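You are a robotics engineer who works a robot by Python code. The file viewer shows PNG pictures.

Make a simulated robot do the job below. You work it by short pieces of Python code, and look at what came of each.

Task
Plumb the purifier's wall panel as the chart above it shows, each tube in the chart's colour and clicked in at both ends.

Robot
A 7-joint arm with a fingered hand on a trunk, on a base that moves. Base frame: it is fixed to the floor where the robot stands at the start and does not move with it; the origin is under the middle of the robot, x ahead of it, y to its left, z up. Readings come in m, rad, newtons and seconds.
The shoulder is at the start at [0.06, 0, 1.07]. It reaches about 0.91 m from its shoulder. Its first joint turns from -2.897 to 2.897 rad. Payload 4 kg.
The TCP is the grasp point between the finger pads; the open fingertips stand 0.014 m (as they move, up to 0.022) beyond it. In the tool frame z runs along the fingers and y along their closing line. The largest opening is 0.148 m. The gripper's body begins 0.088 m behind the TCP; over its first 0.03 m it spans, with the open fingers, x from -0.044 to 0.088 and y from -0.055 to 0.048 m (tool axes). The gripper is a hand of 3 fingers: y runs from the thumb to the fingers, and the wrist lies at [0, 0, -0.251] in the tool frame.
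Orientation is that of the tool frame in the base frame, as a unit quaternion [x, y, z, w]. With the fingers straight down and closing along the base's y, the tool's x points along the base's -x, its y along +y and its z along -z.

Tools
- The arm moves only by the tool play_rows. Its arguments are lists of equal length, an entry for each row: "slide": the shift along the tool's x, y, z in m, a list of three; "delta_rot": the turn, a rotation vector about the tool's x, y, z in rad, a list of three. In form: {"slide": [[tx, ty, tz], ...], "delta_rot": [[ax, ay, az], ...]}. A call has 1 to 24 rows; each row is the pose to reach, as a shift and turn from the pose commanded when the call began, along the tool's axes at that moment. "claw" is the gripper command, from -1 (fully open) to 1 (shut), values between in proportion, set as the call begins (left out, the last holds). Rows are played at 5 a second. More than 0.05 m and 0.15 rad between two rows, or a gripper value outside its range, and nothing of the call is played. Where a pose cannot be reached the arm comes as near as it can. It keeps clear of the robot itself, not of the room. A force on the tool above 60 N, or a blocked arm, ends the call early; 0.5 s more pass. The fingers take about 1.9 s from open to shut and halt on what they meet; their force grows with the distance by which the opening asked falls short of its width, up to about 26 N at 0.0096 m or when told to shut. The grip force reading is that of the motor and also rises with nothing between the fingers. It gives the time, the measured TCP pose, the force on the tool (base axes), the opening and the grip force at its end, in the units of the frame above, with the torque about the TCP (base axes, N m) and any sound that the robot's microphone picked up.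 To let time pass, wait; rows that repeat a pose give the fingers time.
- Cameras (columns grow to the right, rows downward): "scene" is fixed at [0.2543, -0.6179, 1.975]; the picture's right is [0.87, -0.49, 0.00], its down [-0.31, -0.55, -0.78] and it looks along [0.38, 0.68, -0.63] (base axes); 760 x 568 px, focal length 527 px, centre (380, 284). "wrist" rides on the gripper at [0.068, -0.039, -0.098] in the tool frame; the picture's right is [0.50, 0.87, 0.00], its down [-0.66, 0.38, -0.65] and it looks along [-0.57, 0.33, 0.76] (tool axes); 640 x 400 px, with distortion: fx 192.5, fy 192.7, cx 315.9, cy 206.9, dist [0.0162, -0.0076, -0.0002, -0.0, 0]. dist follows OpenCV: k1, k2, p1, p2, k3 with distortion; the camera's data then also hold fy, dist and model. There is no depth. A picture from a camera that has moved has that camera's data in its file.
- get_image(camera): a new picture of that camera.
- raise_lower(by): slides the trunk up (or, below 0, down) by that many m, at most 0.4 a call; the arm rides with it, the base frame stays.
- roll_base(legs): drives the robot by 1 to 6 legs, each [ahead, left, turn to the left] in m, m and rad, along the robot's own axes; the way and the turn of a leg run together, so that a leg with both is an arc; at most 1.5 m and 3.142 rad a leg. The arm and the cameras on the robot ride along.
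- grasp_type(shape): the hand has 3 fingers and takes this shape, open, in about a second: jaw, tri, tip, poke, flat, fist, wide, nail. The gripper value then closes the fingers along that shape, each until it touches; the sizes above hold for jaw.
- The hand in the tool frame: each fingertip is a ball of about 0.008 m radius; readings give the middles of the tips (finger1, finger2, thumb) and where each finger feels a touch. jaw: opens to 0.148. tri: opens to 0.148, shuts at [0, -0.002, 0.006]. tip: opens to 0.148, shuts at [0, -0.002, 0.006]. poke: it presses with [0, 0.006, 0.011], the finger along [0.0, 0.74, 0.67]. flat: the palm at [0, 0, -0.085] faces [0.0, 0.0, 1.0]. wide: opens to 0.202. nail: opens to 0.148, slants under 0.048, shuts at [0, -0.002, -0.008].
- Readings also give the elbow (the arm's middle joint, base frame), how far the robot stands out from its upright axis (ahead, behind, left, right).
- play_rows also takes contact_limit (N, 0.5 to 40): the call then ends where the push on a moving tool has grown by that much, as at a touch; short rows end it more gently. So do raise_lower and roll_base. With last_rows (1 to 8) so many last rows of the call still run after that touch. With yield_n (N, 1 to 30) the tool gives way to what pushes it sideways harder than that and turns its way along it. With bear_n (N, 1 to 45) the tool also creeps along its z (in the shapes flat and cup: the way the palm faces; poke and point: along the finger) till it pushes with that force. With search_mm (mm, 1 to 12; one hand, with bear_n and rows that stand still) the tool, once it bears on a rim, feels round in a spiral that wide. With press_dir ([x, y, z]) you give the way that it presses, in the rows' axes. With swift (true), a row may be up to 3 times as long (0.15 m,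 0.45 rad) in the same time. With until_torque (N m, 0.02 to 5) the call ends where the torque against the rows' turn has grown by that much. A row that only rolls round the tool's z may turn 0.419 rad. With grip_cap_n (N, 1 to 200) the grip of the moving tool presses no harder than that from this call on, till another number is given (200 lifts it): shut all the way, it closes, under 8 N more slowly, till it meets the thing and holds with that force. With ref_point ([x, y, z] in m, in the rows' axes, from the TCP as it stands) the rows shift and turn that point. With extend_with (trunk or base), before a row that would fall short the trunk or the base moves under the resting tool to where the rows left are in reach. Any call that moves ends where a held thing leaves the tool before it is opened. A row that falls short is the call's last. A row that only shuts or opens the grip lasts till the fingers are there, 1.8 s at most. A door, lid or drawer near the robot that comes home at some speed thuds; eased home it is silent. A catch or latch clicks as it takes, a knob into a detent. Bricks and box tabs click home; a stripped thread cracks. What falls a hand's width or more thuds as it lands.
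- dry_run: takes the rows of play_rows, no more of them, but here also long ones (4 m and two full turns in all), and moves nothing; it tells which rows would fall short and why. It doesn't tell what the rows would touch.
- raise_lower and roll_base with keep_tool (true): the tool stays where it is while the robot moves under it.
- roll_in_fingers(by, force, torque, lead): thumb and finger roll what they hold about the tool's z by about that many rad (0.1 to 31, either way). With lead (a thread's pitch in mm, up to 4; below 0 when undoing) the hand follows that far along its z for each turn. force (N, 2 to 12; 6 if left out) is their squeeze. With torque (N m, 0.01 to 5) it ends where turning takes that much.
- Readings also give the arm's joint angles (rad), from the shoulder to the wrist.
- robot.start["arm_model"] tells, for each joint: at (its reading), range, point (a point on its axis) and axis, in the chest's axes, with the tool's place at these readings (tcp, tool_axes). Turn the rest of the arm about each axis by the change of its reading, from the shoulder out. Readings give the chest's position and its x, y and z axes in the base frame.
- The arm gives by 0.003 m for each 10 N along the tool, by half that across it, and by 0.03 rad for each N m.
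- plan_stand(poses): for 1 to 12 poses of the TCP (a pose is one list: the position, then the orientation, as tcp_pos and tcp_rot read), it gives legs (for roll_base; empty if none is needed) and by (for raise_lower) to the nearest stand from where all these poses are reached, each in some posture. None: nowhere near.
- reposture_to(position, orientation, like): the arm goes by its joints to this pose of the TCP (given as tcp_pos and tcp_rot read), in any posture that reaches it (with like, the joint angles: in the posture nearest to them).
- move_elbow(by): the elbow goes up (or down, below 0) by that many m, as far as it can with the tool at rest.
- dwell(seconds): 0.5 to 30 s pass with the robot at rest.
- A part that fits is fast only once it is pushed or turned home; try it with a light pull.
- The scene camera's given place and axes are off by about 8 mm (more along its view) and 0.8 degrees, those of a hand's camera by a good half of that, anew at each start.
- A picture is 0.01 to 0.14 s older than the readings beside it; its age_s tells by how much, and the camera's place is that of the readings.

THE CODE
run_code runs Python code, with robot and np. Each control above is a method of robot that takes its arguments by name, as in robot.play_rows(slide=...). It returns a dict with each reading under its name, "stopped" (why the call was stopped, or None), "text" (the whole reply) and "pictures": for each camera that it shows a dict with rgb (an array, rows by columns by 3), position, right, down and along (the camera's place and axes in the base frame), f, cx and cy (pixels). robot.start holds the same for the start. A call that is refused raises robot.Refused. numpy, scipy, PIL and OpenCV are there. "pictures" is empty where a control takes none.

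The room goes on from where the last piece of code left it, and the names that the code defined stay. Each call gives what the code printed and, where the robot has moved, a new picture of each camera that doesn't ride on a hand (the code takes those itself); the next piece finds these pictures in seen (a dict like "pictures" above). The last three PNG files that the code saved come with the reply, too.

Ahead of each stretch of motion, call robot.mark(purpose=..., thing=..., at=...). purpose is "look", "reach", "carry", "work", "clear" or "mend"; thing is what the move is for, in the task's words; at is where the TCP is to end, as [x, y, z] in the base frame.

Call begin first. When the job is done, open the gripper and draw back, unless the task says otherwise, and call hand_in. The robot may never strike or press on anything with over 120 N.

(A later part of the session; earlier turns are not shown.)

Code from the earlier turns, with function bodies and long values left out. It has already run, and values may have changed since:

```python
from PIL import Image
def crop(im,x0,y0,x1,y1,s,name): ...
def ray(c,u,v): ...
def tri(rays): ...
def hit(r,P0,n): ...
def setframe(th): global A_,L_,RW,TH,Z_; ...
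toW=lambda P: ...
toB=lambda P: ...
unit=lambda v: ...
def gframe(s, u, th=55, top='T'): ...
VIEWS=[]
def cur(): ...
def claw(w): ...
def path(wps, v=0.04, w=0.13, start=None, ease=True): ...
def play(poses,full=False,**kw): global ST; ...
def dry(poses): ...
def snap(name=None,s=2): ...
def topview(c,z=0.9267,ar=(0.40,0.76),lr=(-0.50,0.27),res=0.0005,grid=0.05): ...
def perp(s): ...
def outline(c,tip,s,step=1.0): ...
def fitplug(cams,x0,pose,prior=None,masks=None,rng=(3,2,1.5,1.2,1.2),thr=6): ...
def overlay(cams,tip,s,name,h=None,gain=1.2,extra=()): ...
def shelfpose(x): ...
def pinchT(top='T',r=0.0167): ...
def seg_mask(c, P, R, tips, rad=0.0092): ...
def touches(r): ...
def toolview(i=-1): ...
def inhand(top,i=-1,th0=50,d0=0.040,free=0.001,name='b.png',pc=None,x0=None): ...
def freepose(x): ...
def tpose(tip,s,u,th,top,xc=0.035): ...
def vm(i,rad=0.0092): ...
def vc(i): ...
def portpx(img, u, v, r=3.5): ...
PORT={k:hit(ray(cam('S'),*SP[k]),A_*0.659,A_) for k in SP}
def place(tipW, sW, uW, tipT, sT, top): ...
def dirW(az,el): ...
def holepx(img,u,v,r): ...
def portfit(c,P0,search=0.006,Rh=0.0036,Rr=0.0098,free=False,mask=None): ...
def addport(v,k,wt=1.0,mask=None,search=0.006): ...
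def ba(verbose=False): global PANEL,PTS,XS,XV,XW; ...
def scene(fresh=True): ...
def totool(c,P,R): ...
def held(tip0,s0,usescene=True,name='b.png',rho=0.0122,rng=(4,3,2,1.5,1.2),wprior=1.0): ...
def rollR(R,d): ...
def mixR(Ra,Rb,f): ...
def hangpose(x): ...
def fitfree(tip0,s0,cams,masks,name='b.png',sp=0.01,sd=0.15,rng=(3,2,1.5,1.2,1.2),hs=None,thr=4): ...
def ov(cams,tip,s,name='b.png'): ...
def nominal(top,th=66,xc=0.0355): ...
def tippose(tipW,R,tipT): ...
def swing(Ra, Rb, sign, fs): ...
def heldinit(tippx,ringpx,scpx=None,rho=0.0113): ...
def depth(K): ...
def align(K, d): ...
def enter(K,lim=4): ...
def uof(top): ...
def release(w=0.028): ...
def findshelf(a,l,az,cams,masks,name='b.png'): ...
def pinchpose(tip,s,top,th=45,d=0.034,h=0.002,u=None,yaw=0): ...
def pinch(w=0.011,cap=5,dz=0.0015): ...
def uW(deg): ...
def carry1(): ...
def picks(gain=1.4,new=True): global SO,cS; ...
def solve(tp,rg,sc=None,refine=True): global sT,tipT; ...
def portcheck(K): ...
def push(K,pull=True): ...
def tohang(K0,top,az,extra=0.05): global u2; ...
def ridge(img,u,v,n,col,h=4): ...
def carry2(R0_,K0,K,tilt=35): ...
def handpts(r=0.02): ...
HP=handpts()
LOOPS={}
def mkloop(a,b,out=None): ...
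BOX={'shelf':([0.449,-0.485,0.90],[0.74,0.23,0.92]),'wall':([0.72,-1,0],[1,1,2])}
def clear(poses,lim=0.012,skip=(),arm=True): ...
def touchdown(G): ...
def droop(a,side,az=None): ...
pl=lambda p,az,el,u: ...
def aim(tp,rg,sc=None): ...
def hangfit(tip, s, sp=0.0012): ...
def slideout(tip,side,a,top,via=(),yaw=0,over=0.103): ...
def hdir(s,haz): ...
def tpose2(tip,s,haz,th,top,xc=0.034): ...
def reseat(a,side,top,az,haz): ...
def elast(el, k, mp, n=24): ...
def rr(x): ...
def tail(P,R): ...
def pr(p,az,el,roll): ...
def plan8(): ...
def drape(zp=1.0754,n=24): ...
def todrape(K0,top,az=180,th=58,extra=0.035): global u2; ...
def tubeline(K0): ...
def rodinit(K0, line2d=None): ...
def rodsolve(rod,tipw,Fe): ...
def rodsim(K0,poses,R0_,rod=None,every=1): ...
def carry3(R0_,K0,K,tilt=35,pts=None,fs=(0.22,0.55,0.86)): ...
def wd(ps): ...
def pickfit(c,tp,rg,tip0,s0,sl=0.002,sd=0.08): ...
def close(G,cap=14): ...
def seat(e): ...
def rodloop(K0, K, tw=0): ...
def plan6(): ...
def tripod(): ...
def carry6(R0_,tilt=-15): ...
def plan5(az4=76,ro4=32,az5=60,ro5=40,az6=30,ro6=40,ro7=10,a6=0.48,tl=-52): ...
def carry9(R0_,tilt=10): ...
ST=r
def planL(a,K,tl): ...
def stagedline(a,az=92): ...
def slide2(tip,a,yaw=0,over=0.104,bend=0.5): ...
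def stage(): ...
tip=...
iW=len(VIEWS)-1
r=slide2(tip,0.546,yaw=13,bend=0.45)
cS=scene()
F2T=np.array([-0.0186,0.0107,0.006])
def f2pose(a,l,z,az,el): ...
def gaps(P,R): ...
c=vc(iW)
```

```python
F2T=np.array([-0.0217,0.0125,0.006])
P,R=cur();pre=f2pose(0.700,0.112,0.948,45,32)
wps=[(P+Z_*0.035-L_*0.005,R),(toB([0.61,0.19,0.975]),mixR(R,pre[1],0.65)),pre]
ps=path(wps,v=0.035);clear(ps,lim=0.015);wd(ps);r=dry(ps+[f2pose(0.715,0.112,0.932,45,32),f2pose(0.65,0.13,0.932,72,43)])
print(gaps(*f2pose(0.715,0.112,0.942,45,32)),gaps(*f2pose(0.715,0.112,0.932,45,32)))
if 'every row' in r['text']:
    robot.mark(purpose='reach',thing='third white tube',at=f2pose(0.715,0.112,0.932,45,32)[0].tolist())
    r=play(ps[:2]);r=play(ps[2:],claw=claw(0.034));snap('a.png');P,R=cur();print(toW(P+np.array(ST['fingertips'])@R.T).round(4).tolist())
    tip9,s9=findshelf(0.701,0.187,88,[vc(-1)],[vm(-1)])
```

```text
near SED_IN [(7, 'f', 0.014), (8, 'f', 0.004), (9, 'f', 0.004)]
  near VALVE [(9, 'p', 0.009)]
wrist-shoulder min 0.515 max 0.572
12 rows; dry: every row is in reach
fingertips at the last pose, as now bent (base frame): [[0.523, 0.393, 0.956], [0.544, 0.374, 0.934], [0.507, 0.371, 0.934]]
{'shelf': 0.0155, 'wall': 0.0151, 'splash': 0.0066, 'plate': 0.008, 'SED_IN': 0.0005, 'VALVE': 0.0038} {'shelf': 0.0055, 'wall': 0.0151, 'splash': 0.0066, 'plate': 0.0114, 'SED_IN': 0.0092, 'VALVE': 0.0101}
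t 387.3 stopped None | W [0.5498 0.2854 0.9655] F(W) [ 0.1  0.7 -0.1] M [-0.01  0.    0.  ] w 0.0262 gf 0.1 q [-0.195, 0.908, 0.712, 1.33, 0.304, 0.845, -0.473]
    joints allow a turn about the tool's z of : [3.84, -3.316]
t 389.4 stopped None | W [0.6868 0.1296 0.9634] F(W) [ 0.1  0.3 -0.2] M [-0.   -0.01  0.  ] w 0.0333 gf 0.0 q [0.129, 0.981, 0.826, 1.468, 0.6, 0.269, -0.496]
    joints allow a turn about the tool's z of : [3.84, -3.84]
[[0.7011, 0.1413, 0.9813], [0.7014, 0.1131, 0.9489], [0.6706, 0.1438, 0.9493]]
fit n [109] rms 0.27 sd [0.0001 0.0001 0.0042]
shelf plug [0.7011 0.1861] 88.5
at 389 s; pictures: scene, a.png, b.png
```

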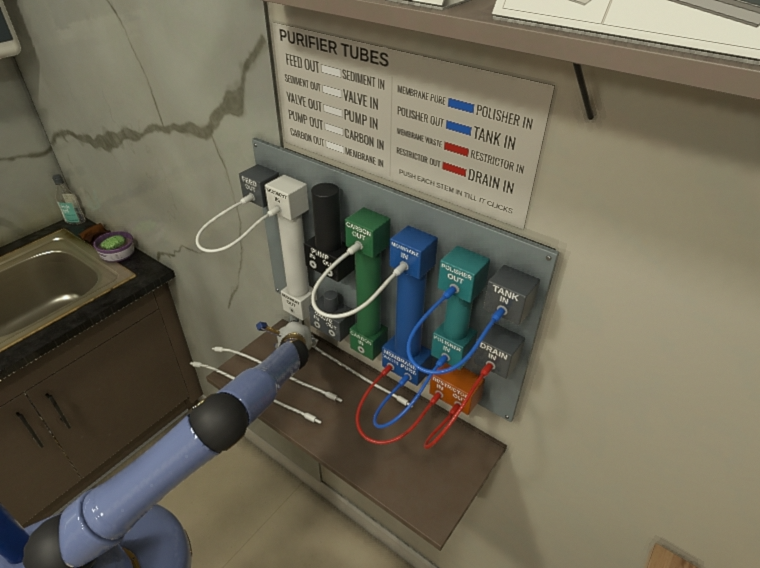

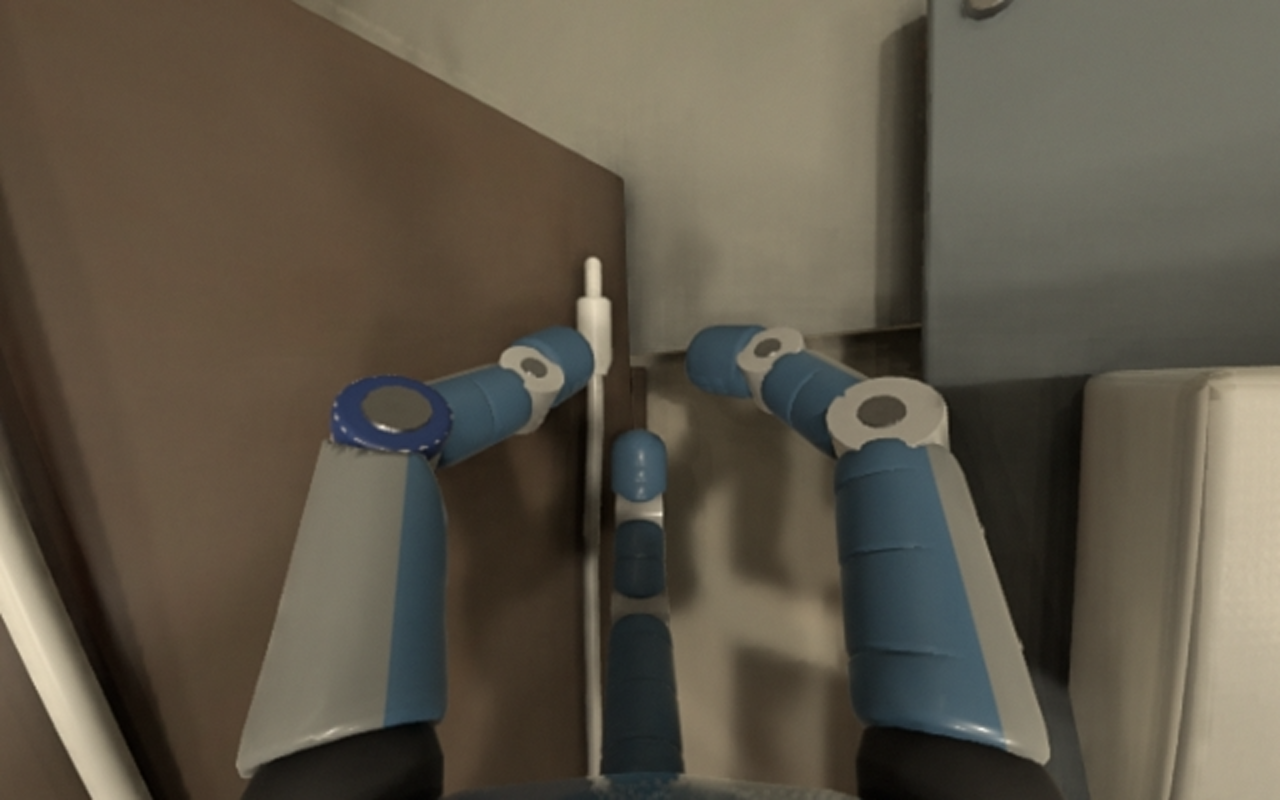

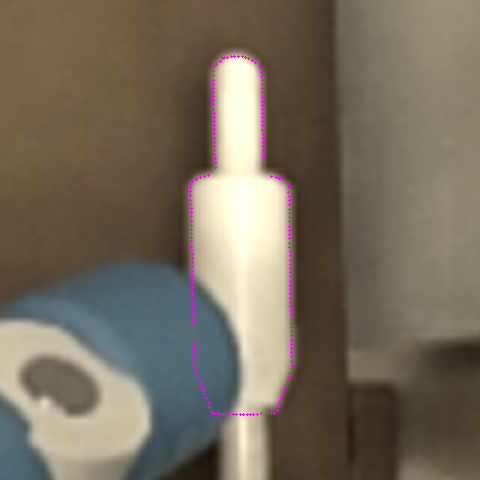

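```python
ps=[f2pose(a,0.112,z,45,32) for a,z in((0.7055,0.9435),(0.711,0.939),(0.714,0.9345),(0.7145,0.9315),(0.7145,0.930))]
r=play(ps,contact_limit=2.0);P,R=cur();Tw=toW(P+np.array(ST['fingertips'])@R.T);print(Tw.round(4).tolist());snap('c.png')
if Tw[1,2]<0.9335 and Tw[1,0]>0.709:
    z=max(Tw[1,2]+0.0005,0.9312)
    wps=[f2pose(0.695,0.114,z,48,33),f2pose(0.67,0.122,z,60,38),f2pose(0.646,0.132,z+0.0003,72,42)]
    ps=path(wps,v=0.014,w=0.09);clear(ps,skip=('shelf',))
    robot.mark(purpose='work',thing='third white tube away from the wall',at=wps[-1][0].tolist())
    r=play(ps);P,R=cur();print(toW(P+np.array(ST['fingertips'])@R.T).round(4).tolist());snap('a.png')
```

```text
t 391.0 stopped None | W [0.6989 0.1272 0.945 ] F(W) [0.1 0.2 0.1] M [ 0.01 -0.    0.01] w 0.0333 gf 0.0 q [0.101, 1.04, 0.808, 1.405, 0.581, 0.271, -0.513]
    joints allow a turn about the tool's z of : [3.84, -3.84]
[[0.7132, 0.139, 0.9629], [0.7136, 0.1106, 0.9306], [0.6828, 0.1413, 0.9308]]
  all clear
t 393.1 stopped None | W [0.6261 0.1427 0.9423] F(W) [-0.6 -0.2  0.2] M [-0.    0.02  0.02] w 0.0334 gf 0.0 q [0.017, 0.977, 0.67, 1.274, 0.372, 0.805, -0.51]
    joints allow a turn about the tool's z of : [3.84, -3.142]
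[[0.6345, 0.1624, 0.9567], [0.6459, 0.1322, 0.9283], [0.6046, 0.1456, 0.9287]]
at 393 s; pictures: scene, c.png, a.png
```

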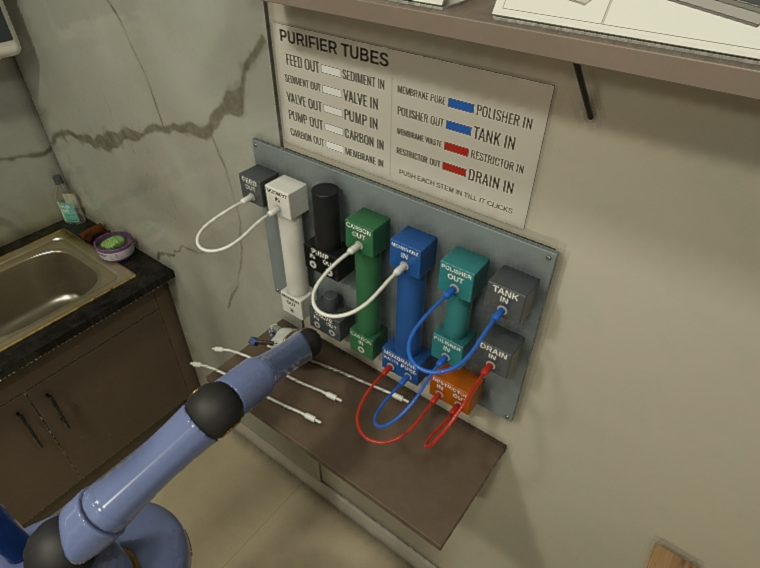

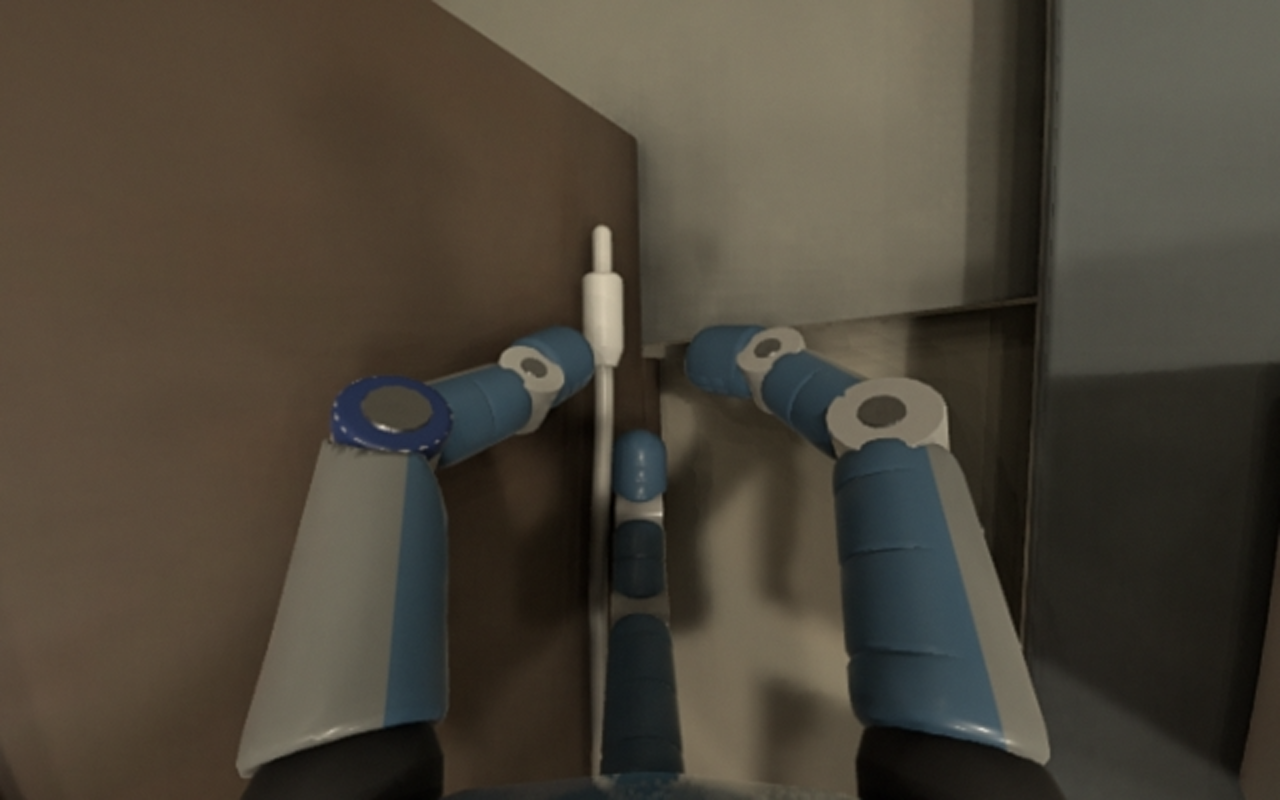

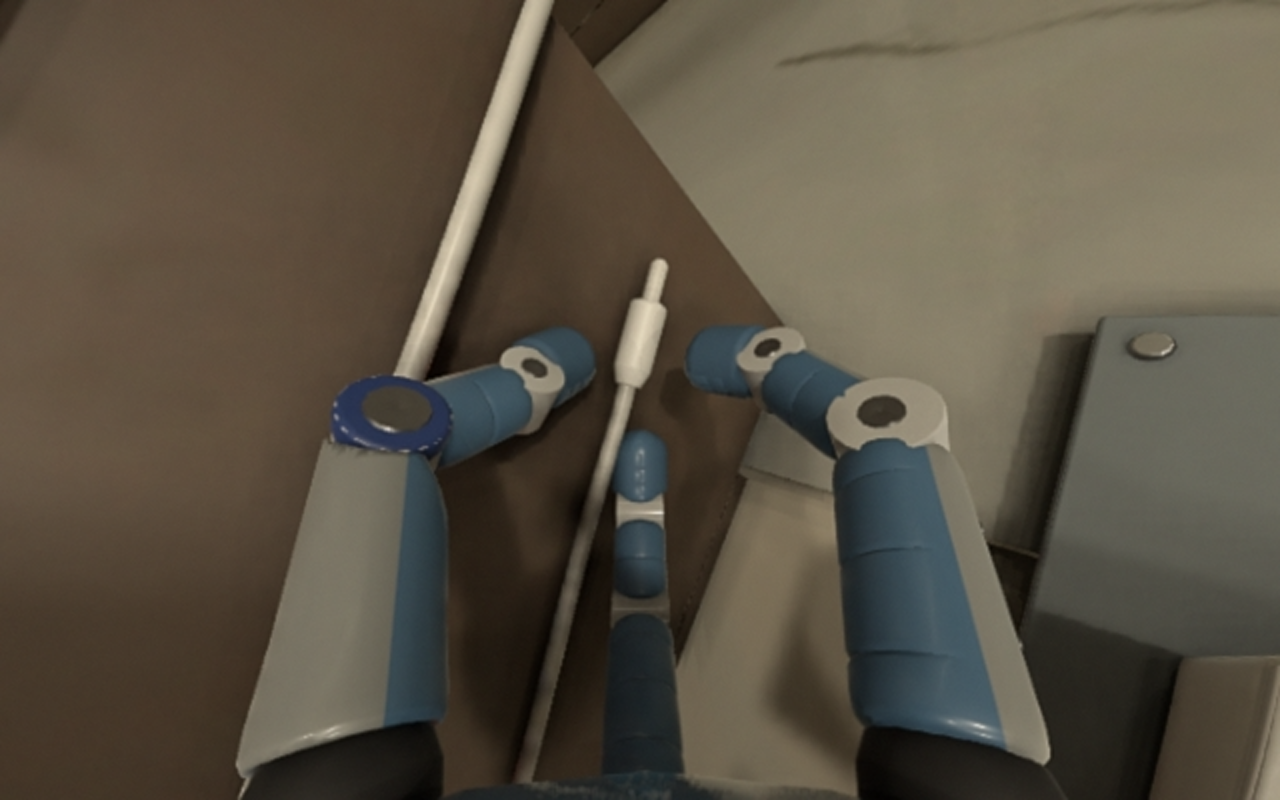

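```python
c=vc(-1);t_=toW(hit(ray(c,659/2,263/2),Z_*0.927,Z_));r_=toW(hit(ray(c,628/2,388/2),Z_*0.927,Z_));az=np.degrees(np.arctan2(t_[1]-r_[1],t_[0]-r_[0]));print(t_,r_,az)
tip,s=findshelf(t_[0],t_[1],az,[c],[vm(-1)]);azp=np.degrees(np.arctan2(toW(s)[1],toW(s)[0]))
for hz in(76,80,84):
    G=pinchpose(tip,s,'1',d=0.031,yaw=hz-azp);print(hz,gaps(*G))
```

```text
[0.6218 0.1953 0.927 ] [0.632  0.1504 0.927 ] 102.7972845093517
fit n [148] rms 0.3 sd [0.0001 0.0001 0.003 ]
shelf plug [0.6217 0.1959] 101.5
76 {'shelf': -0.0002, 'wall': 0.0624, 'splash': 0.0597, 'plate': 0.0624, 'SED_IN': 0.0111, 'VALVE': 0.0191}
80 {'shelf': -0.0002, 'wall': 0.0585, 'splash': 0.0563, 'plate': 0.057, 'SED_IN': 0.0049, 'VALVE': 0.0127}
84 {'shelf': -0.0002, 'wall': 0.0547, 'splash': 0.0525, 'plate': 0.0515, 'SED_IN': -0.0013, 'VALVE': 0.0005}
at 393 s; pictures: b.png
```

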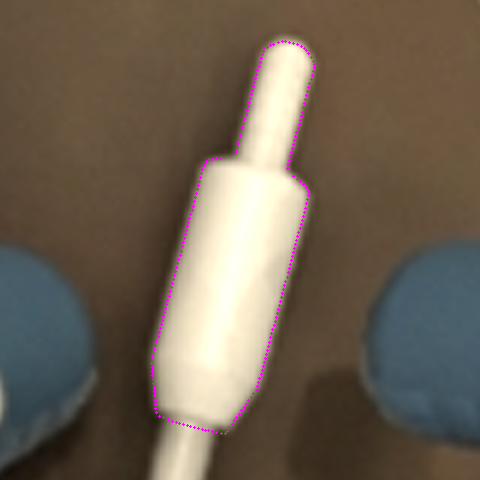

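```python
G=pinchpose(tip,s,'1',d=0.030,yaw=78.5-azp);print(gaps(*G),toW(G[0]))
robot.mark(purpose='reach',thing='third white tube collar',at=G[0].tolist())
P,R=cur();r=play(path([(P+(G[0]-P)*0.5+Z_*0.0045,mixR(R,G[1],0.5)),(G[0]+Z_*0.006,G[1])],v=0.014,w=0.07),claw=claw(0.028))
r=play([(G[0]+Z_*d,G[1]) for d in(0.004,0.002,0.0,-0.0015,-0.003)],contact_limit=2.0)
P,R=cur();print('tips W',toW(P+np.array(ST['fingertips'])@R.T).round(4).tolist())
pinch(0.011,cap=6,dz=0.003)
T=np.array(ST['fingertips']);print('gap',np.linalg.norm(T[1]-T[2]));crop(VIEWS[-1]['rgb'],0,0,640,400,2,'a.png')
```

```text
{'shelf': -0.0002, 'wall': 0.0602, 'splash': 0.0575, 'plate': 0.0592, 'SED_IN': 0.0074, 'VALVE': 0.0159} [0.628  0.1679 0.9391]
t 394.2 stopped None | W [0.6304 0.1675 0.9437] F(W) [-0.3 -0.2  0.1] M [ 0.02 -0.04  0.02] w 0.0291 gf 0.1 q [-0.096, 1.021, 0.627, 1.108, 0.3, 0.949, -0.468]
    joints allow a turn about the tool's z of : [3.84, -2.967]
t 395.6 stopped stopped in row 5: the force on the tool changed by as much as was asked; the commanded pose now lies on the row's line, as far along as the tool got | W [0.6269 0.1689 0.9414] F(W) [ 0.3 -0.2 -0.2] M [0.02 0.02 0.05] w 0.0287 gf 0.1 q [-0.087, 1.014, 0.632, 1.143, 0.304, 0.918, -0.485]
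    touch : [None, None, [-0.0054, -0.0229, 0.015]]
    joints allow a turn about the tool's z of : [3.84, -3.142]
    stopped in row 5 : the force on the tool changed by as much as was asked; the commanded pose now lies on the row's line, as far along as the tool got
tips W [[0.6307, 0.1877, 0.9524], [0.6449, 0.1608, 0.9305], [0.6077, 0.1697, 0.9293]]
t 396.9 stopped None | W [0.6259 0.1678 0.9387] F(W) [-0.5  0.6 -0.8] M [ 0.   -0.02  0.01] w 0.0167 gf 6.0 q [-0.084, 1.018, 0.632, 1.147, 0.304, 0.915, -0.49]
    touch : [None, [-0.0123, 0.003, 0.0048], [-0.003, -0.0087, 0.0065]]
    joints allow a turn about the tool's z of : [3.84, -3.142]
tips [[0.0066, 0.0026, 0.0021], [-0.0125, 0.0079, 0.0052], [-0.0004, -0.0137, 0.0043]] W [[0.6262, 0.1743, 0.9422], [0.6386, 0.1639, 0.9302], [0.6141, 0.1681, 0.9305]]
gap 0.02477458375028731
at 397 s; pictures: scene, a.png
```

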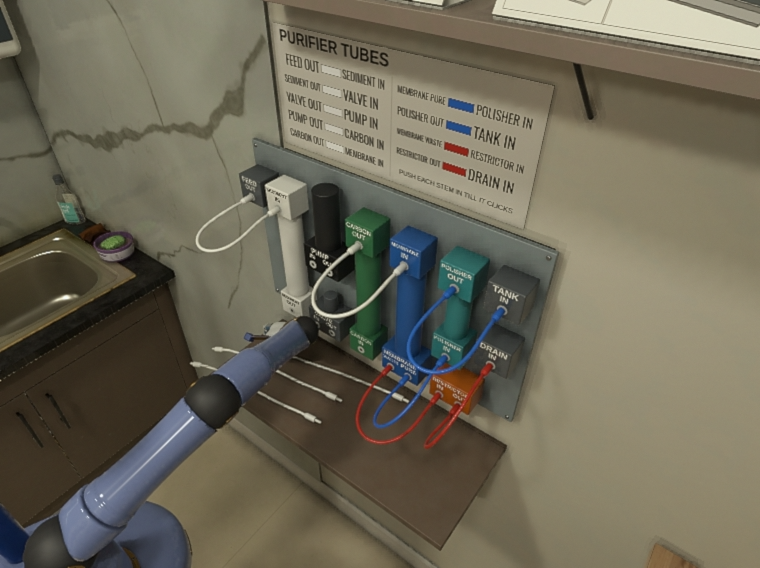

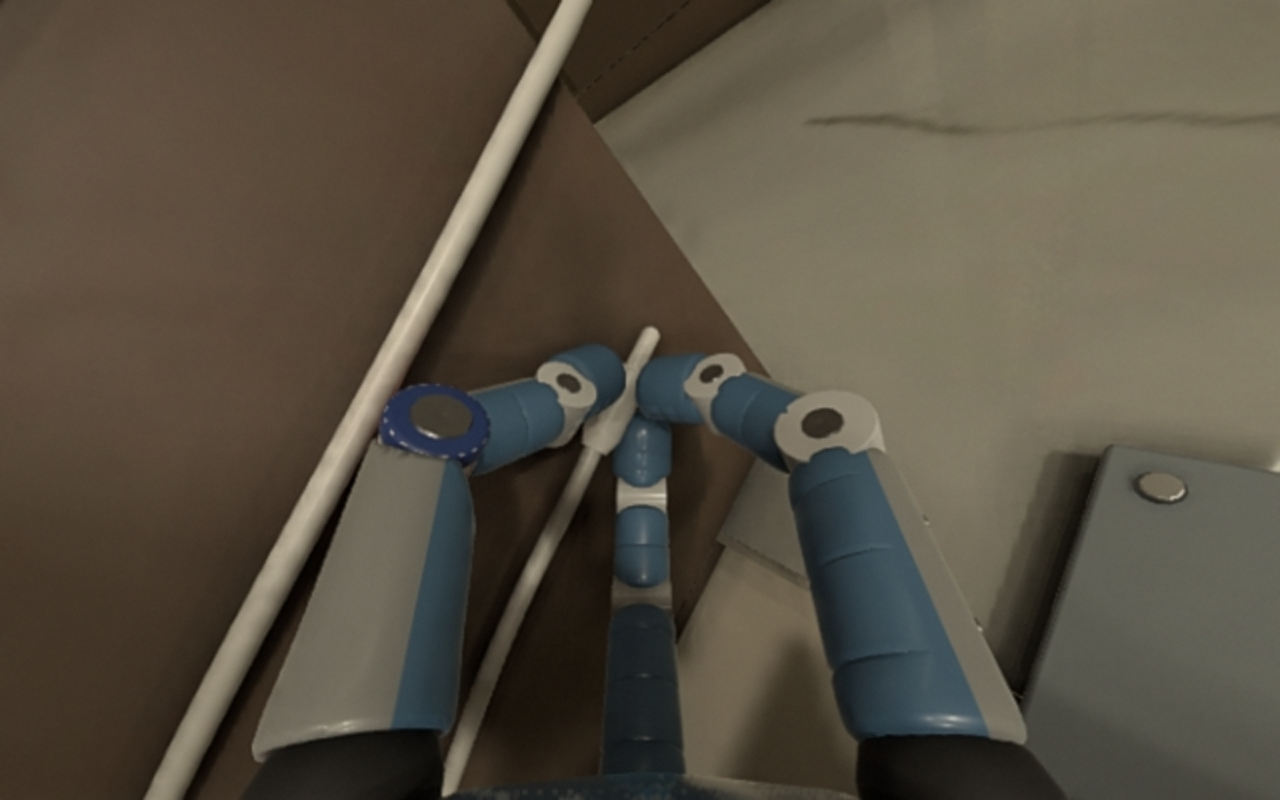

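```python
i3=iW+2;cS=scene();c=vc(i3);print(toW(VIEWS[i3]['P']))
t3,res_=tri([ray(c,486/2,142/2),ray(cS,191.5,363.5)]);print(toW(t3),res_)
t3,s3=fitfree(t3,dirW(93,-25),[c,cS],[vm(i3),None],sp=0.002,sd=0.08,rng=(4,3,2,1.5,1.2),name='c.png')
r=slide2(tip,0.612,yaw=3,bend=0.5)
if not r['stopped']:
    stage();snap();P,R=cur()
    G=tpose2(t3,s3,91,59,'1');un=unit(Z_-s3*s3[2]);pre=(G[0]+un*0.022,G[1])
    ps=path([(P+Z_*0.035-A_*0.004,R),(toB([0.52,0.302,0.962]),mixR(R,G[1],0.7)),pre],v=0.03);clear(ps)
    robot.mark(purpose='reach',thing='first white tube',at=G[0].tolist())
    r=play(ps,claw=claw(0.031));snap('a.png');cS=scene()
    tip,s=fitfree(t3,s3,[vc(-1),c],[vm(-1),vm(i3)],sp=0.002,sd=0.04,rng=(3,2,1.5,1.2))
else:crop(VIEWS[-1]['rgb'],0,0,640,400,2,'a.png')
```

```text
[0.5469 0.3009 0.9258]
[0.4684 0.3276 0.8876] [np.float64(0.0003139124173345441), np.float64(0.0003139124173346036)]
fit n [168, 46] rms 0.33 sd [0.0001 0.0001 0.0002 0.0024 0.0051]
tip W [0.4681 0.3271 0.8902] dir W [-0.1059  0.9062 -0.4094]
  near SED_IN [(0, 'p', 0.011)]
t 398.7 stopped stopped in row 5: the held thing left the tool; the commanded pose is now the measured one | W [0.6167 0.3067 0.9385] F(W) [0.2 0.8 0.2] M [ 0.01 -0.01 -0.03] w 0.0112 gf 5.6 q [-0.351, 1.065, 0.607, 1.031, 0.278, 0.845, -0.342]
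    joints allow a turn about the tool's z of : [3.665, -3.142]
    stopped in row 5 : the held thing left the tool; the commanded pose is now the measured one
[[0.0069, 0.0046, 0.0028], [-0.0079, 0.0044, 0.0036], [0.0003, -0.0091, 0.004]]
at 399 s; pictures: scene, c.png, a.png
```

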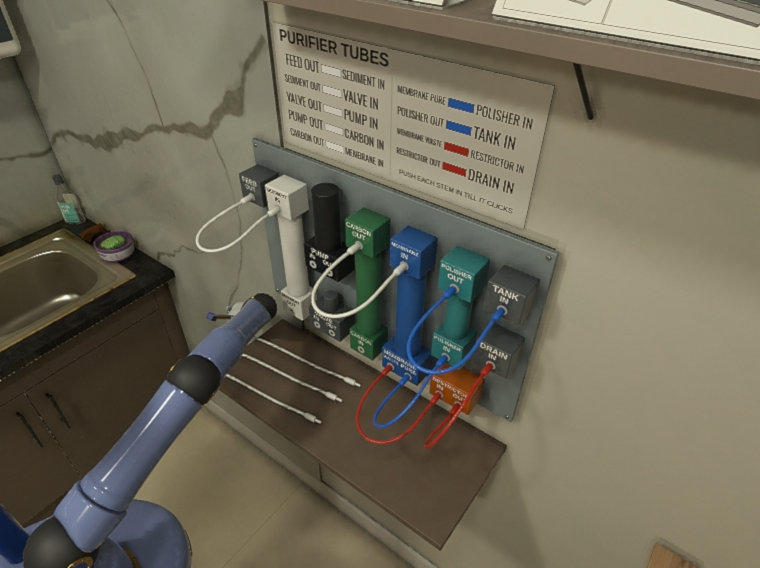

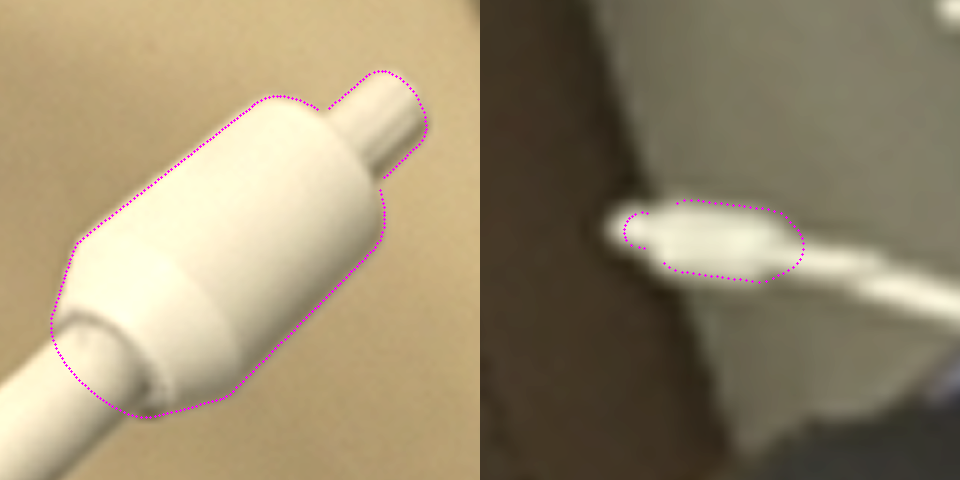

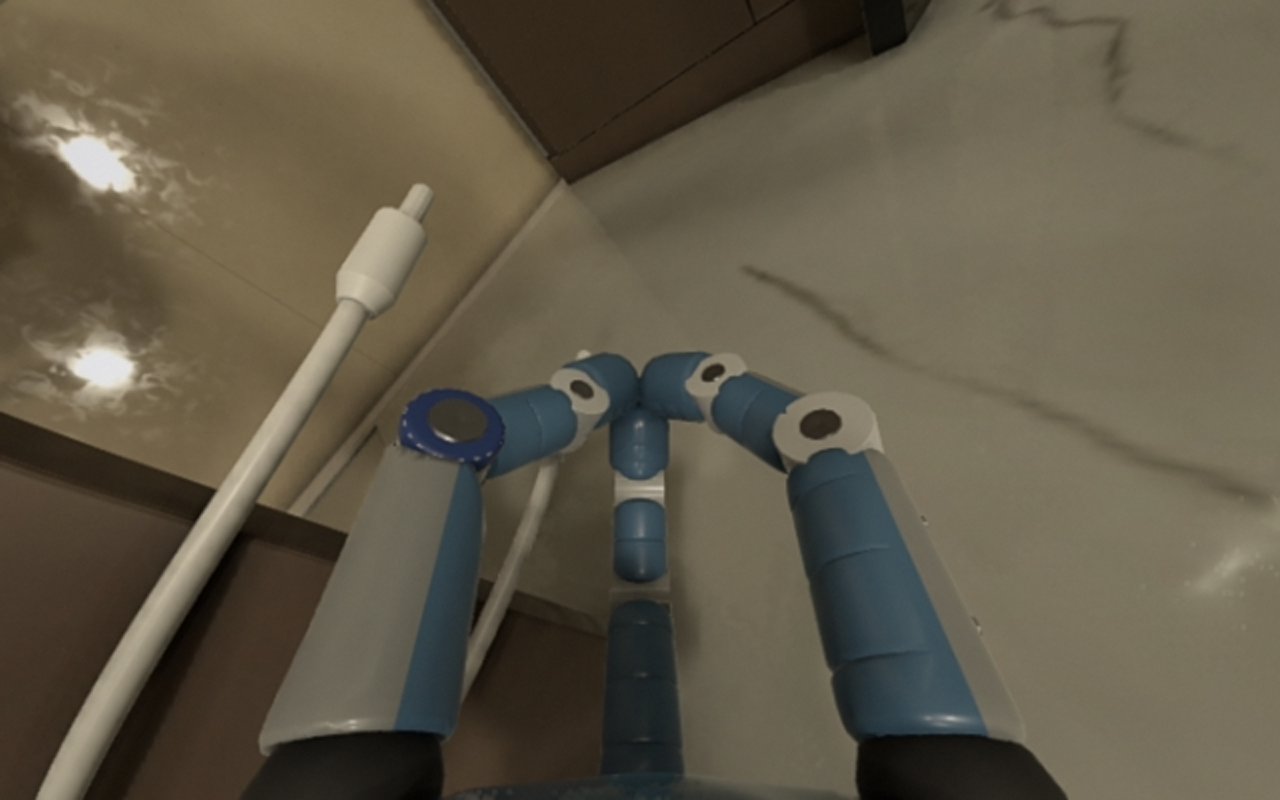

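```python
cS=scene();Image.fromarray(topview(cS,lr=(-0.2,0.37),res=0.0005)).save('c.png');i9=len(VIEWS)-1
t7,s7=fitfree(hit(ray(vc(i9),422/2,188/2),Z_*0.889,Z_),dirW(95,-25),[vc(i9)],[vm(i9)],sp=0.002,sd=0.08,rng=(4,3,2,1.5,1.2))
P,R=cur();G=tpose2(t3,s3,92,59,'1');un=unit(Z_-s3*s3[2]);pre=(G[0]+un*0.022,G[1])
ps=path([(toB([0.55,0.304,0.957]),mixR(R,G[1],0.6)),pre],v=0.03);LOOPS['n']=stagedline(toW(t7)[0],95);clear(ps+[G]);LOOPS.pop('n')
robot.mark(purpose='reach',thing='first white tube',at=G[0].tolist())
r=play(ps,claw=claw(0.031));snap('a.png')
tip,s=fitfree(t3,s3,[vc(-1),vc(i3)],[vm(-1),vm(i3)],sp=0.002,sd=0.04,rng=(3,2,1.5,1.2))
```

```text
fit n [161] rms 0.47 sd [0.0001 0.0002 0.0004 0.0054 0.0103]
tip W [0.5407 0.3295 0.8791] dir W [-0.1239  0.9342 -0.3346]
  near shelf [(7, 'f', 0.009)]
t 400.6 stopped None | W [0.4707 0.3022 0.929 ] F(W) [-0.7 -0.  -0.3] M [-0.   -0.01  0.  ] w 0.0298 gf 0.0 q [-0.298, 0.75, 0.637, 1.607, 0.244, 0.7, -0.38]
    joints allow a turn about the tool's z of : [3.84, -3.491]
fit n [94, 175] rms 0.4 sd [0.0001 0.0001 0.0001 0.0019 0.0039]
tip W [0.4682 0.327  0.8907] dir W [-0.1026  0.9142 -0.3921]
at 401 s; pictures: scene, c.png, a.png, b.png
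```

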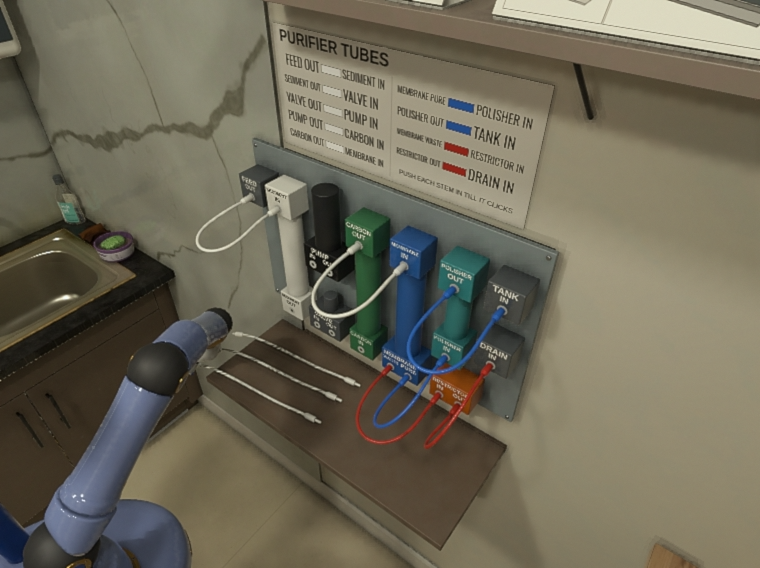

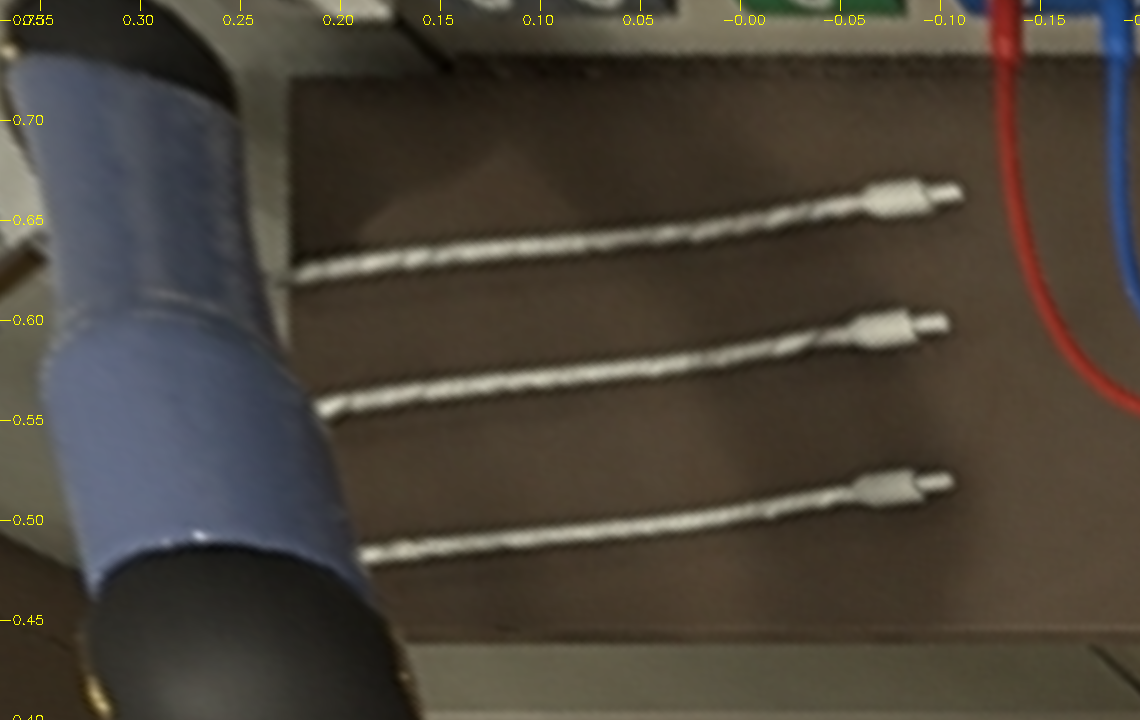

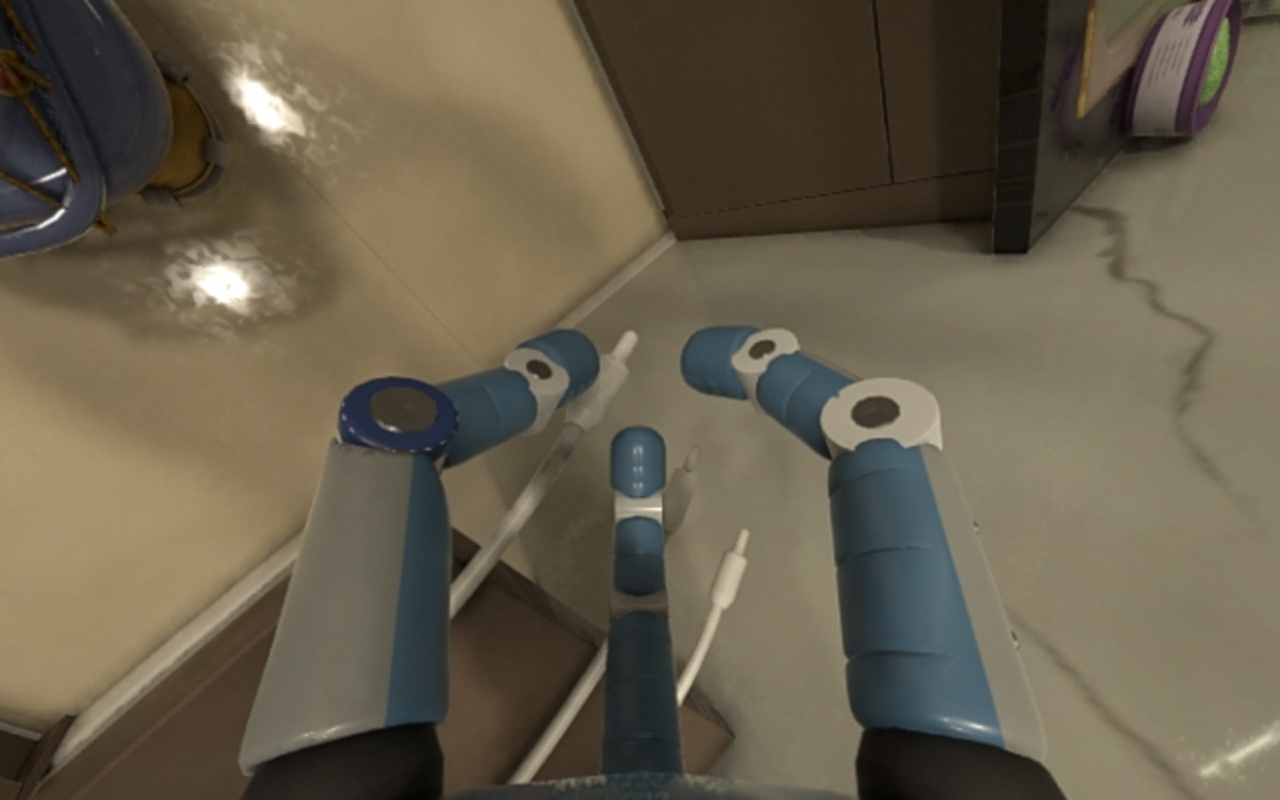

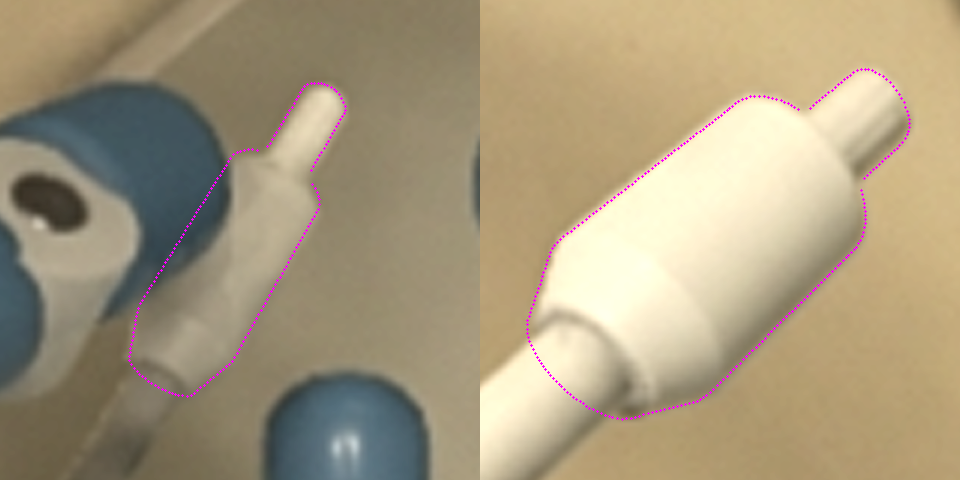

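```python
TOP='1';K='CARB_IN';tipT,sT=nominal('1',72,0.0345)
G=tpose2(tip,s,93,59,'1');G=(G[0]-Z_*0.0005,G[1]);clear([G],lim=0.02)
def planL(a,K,tl):
    pw=toW(PORT[K])
    return [pr([a,0.37,1.01],88,-22,8),pr([a-0.003,0.46,1.135],85,-3,18),pr([a*0.6+0.185,0.49,1.225],76,6,26),pr([0.455,0.41,1.21],56,0,26),pr([0.505,(0.41+pw[1])/2+0.02,1.18],24,-3,(22+tl)/2),pr([0.57,pw[1]+0.035,1.11],4,-2,tl),place(PORT[K]-A_*0.014,A_,uW(tl),tipT,sT,TOP)]
for tl in(0,15,30):
    print(tl,end='');clear([place(PORT[K]+A_*d,A_,uW(tl),tipT,sT,TOP) for d in(-0.014,0.016)],lim=0.03,arm=False,skip=('CARB_OUT',))
psB=path(planL(0.468,K,15),start=G);wd(psB);clear(psB,lim=0.02)
for P_,R_ in psB[4::2]:print(toW(P_+R_@tipT).round(3),tail(P_,R_).round(3))
r=dry([G]+psB)
```

```text
near shelf [(0, 'f', 0.008)]
0  near loop RES_IN [(0, 'f', 0.024), (1, 'f', 0.023)]
15  near loop RES_IN [(0, 'f', 0.025), (1, 'f', 0.022)]
30  near loop RES_IN [(1, 'f', 0.027)]
wrist-shoulder min 0.313 max 0.503
  all clear
[0.467 0.402 1.057] [0.458 0.208 0.742]
[0.465 0.455 1.124] [0.451 0.271 0.789]
[0.465 0.484 1.203] [0.436 0.313 0.852]
[0.46  0.466 1.221] [0.394 0.306 0.868]
[0.456 0.399 1.208] [0.35  0.254 0.865]
[0.471 0.317 1.198] [0.333 0.197 0.86 ]
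[0.489 0.234 1.189] [0.333 0.139 0.851]
[0.507 0.153 1.178] [0.339 0.082 0.839]
[0.522 0.072 1.162] [0.347 0.022 0.824]
[ 0.538 -0.007  1.142] [ 0.358 -0.039  0.803]
[ 0.564 -0.08   1.115] [ 0.383 -0.095  0.775]
[ 0.625 -0.118  1.083] [ 0.445 -0.121  0.739]
29 rows; dry: every row is in reach
fingertips at the last pose, as now bent (base frame): [[0.613, 0.133, 1.097], [0.615, 0.102, 1.07], [0.599, 0.139, 1.06]]
at 401 s; pictures: scene
```

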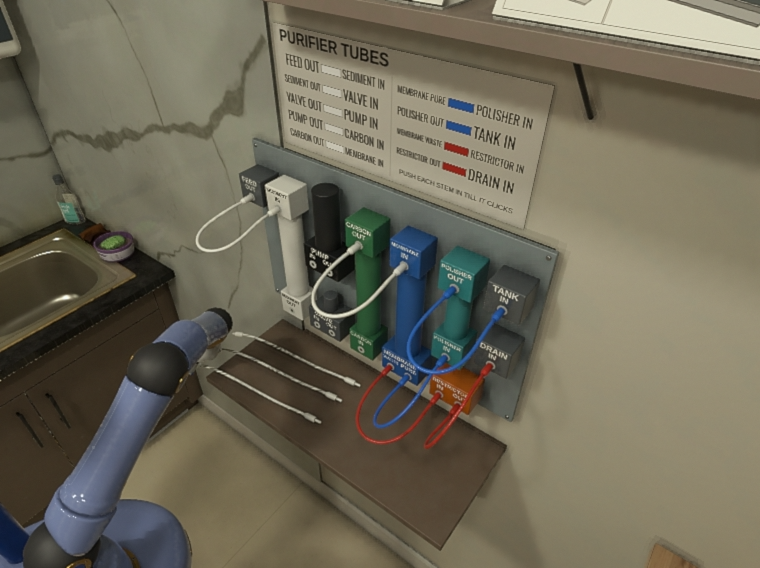

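```python
def takeL(G,K,a,tl,name):
    global tipT,sT
    robot.mark(purpose='reach',thing='white tube collar',at=G[0].tolist())
    r=play(path([G],v=0.009,w=0.07));print('off',toW(G[0]-cur()[0]));snap()
    ok=close(G,cap=13);q_=tripod();print(ok)
    if ok and q_>0.72:
        tipT,sT=nominal('1',72,0.0345);wB=planL(a,K,tl);psB=path(wB);robot.mark(purpose='carry',thing='white tube to '+name,at=wB[-1][0].tolist())
        r=play(psB);tripod();snap('a.png');picks(new=False)
    else: crop(VIEWS[-1]['rgb'],0,0,640,400,2,'a.png')
takeL(G,K,0.468,8,'CARBON IN')
```

```text
t 401.7 stopped None | W [0.4736 0.2918 0.9095] F(W) [ 0.5  0.2 -1. ] M [-0.   -0.01  0.02] w 0.0298 gf 0.1 q [-0.265, 0.798, 0.648, 1.618, 0.241, 0.677, -0.442]
    joints allow a turn about the tool's z of : [4.014, -3.491]
off [-0.0017  0.0007 -0.0011]
t 403.2 stopped None | W [0.4719 0.2936 0.907 ] F(W) [ 0.5 -0.8 -1. ] M [ 0.    0.03 -0.05] w 0.011 gf 13.1 q [-0.255, 0.803, 0.66, 1.63, 0.248, 0.663, -0.456]
    mean force : [0.33, -0.17, 0.12]
    touch : [[0.0059, 0.0046, 0.0071], [-0.0063, 0.0049, 0.0036], [0.0001, -0.0079, 0.0041]]
    joints allow a turn about the tool's z of : [4.014, -3.491]
tips [[0.0109, 0.0065, 0.0048], [-0.0095, 0.0057, 0.0052], [-0.0004, -0.013, 0.0052]]
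sides [0.0204 0.0208 0.0225]
base 0.0208 height 0.0188 ratio 0.91
True
t 407.0 stopped None | W [0.4329 0.3307 1.2061] F(W) [0.1 0.9 0.1] M [ 0.02 -0.05  0.02] w 0.0106 gf 13.2 q [0.581, 0.398, 1.874, 2.135, 1.023, -0.379, -0.695]
    touch : [[0.0068, 0.0028, 0.0068], [-0.0045, 0.0035, 0.0049], [0.0011, -0.0068, 0.0036]]
    joints allow a turn about the tool's z of : [4.887, -3.665]
t 410.4 stopped None | W [ 0.6041 -0.1239  1.077 ] F(W) [-0.7 -0.3  0.4] M [ 0.02 -0.04  0.01] w 0.0113 gf 13.1 q [0.935, 1.084, 1.538, 2.093, 0.602, -0.709, -0.639]
    touch : [[0.0074, 0.0047, 0.0061], [-0.0044, 0.0043, 0.0052], [0.0012, -0.0055, 0.0042]]
    joints allow a turn about the tool's z of : [4.538, -6.283]
base 0.0198 height 0.0191 ratio 0.97
at 412 s; pictures: scene, a.png, p.png
```

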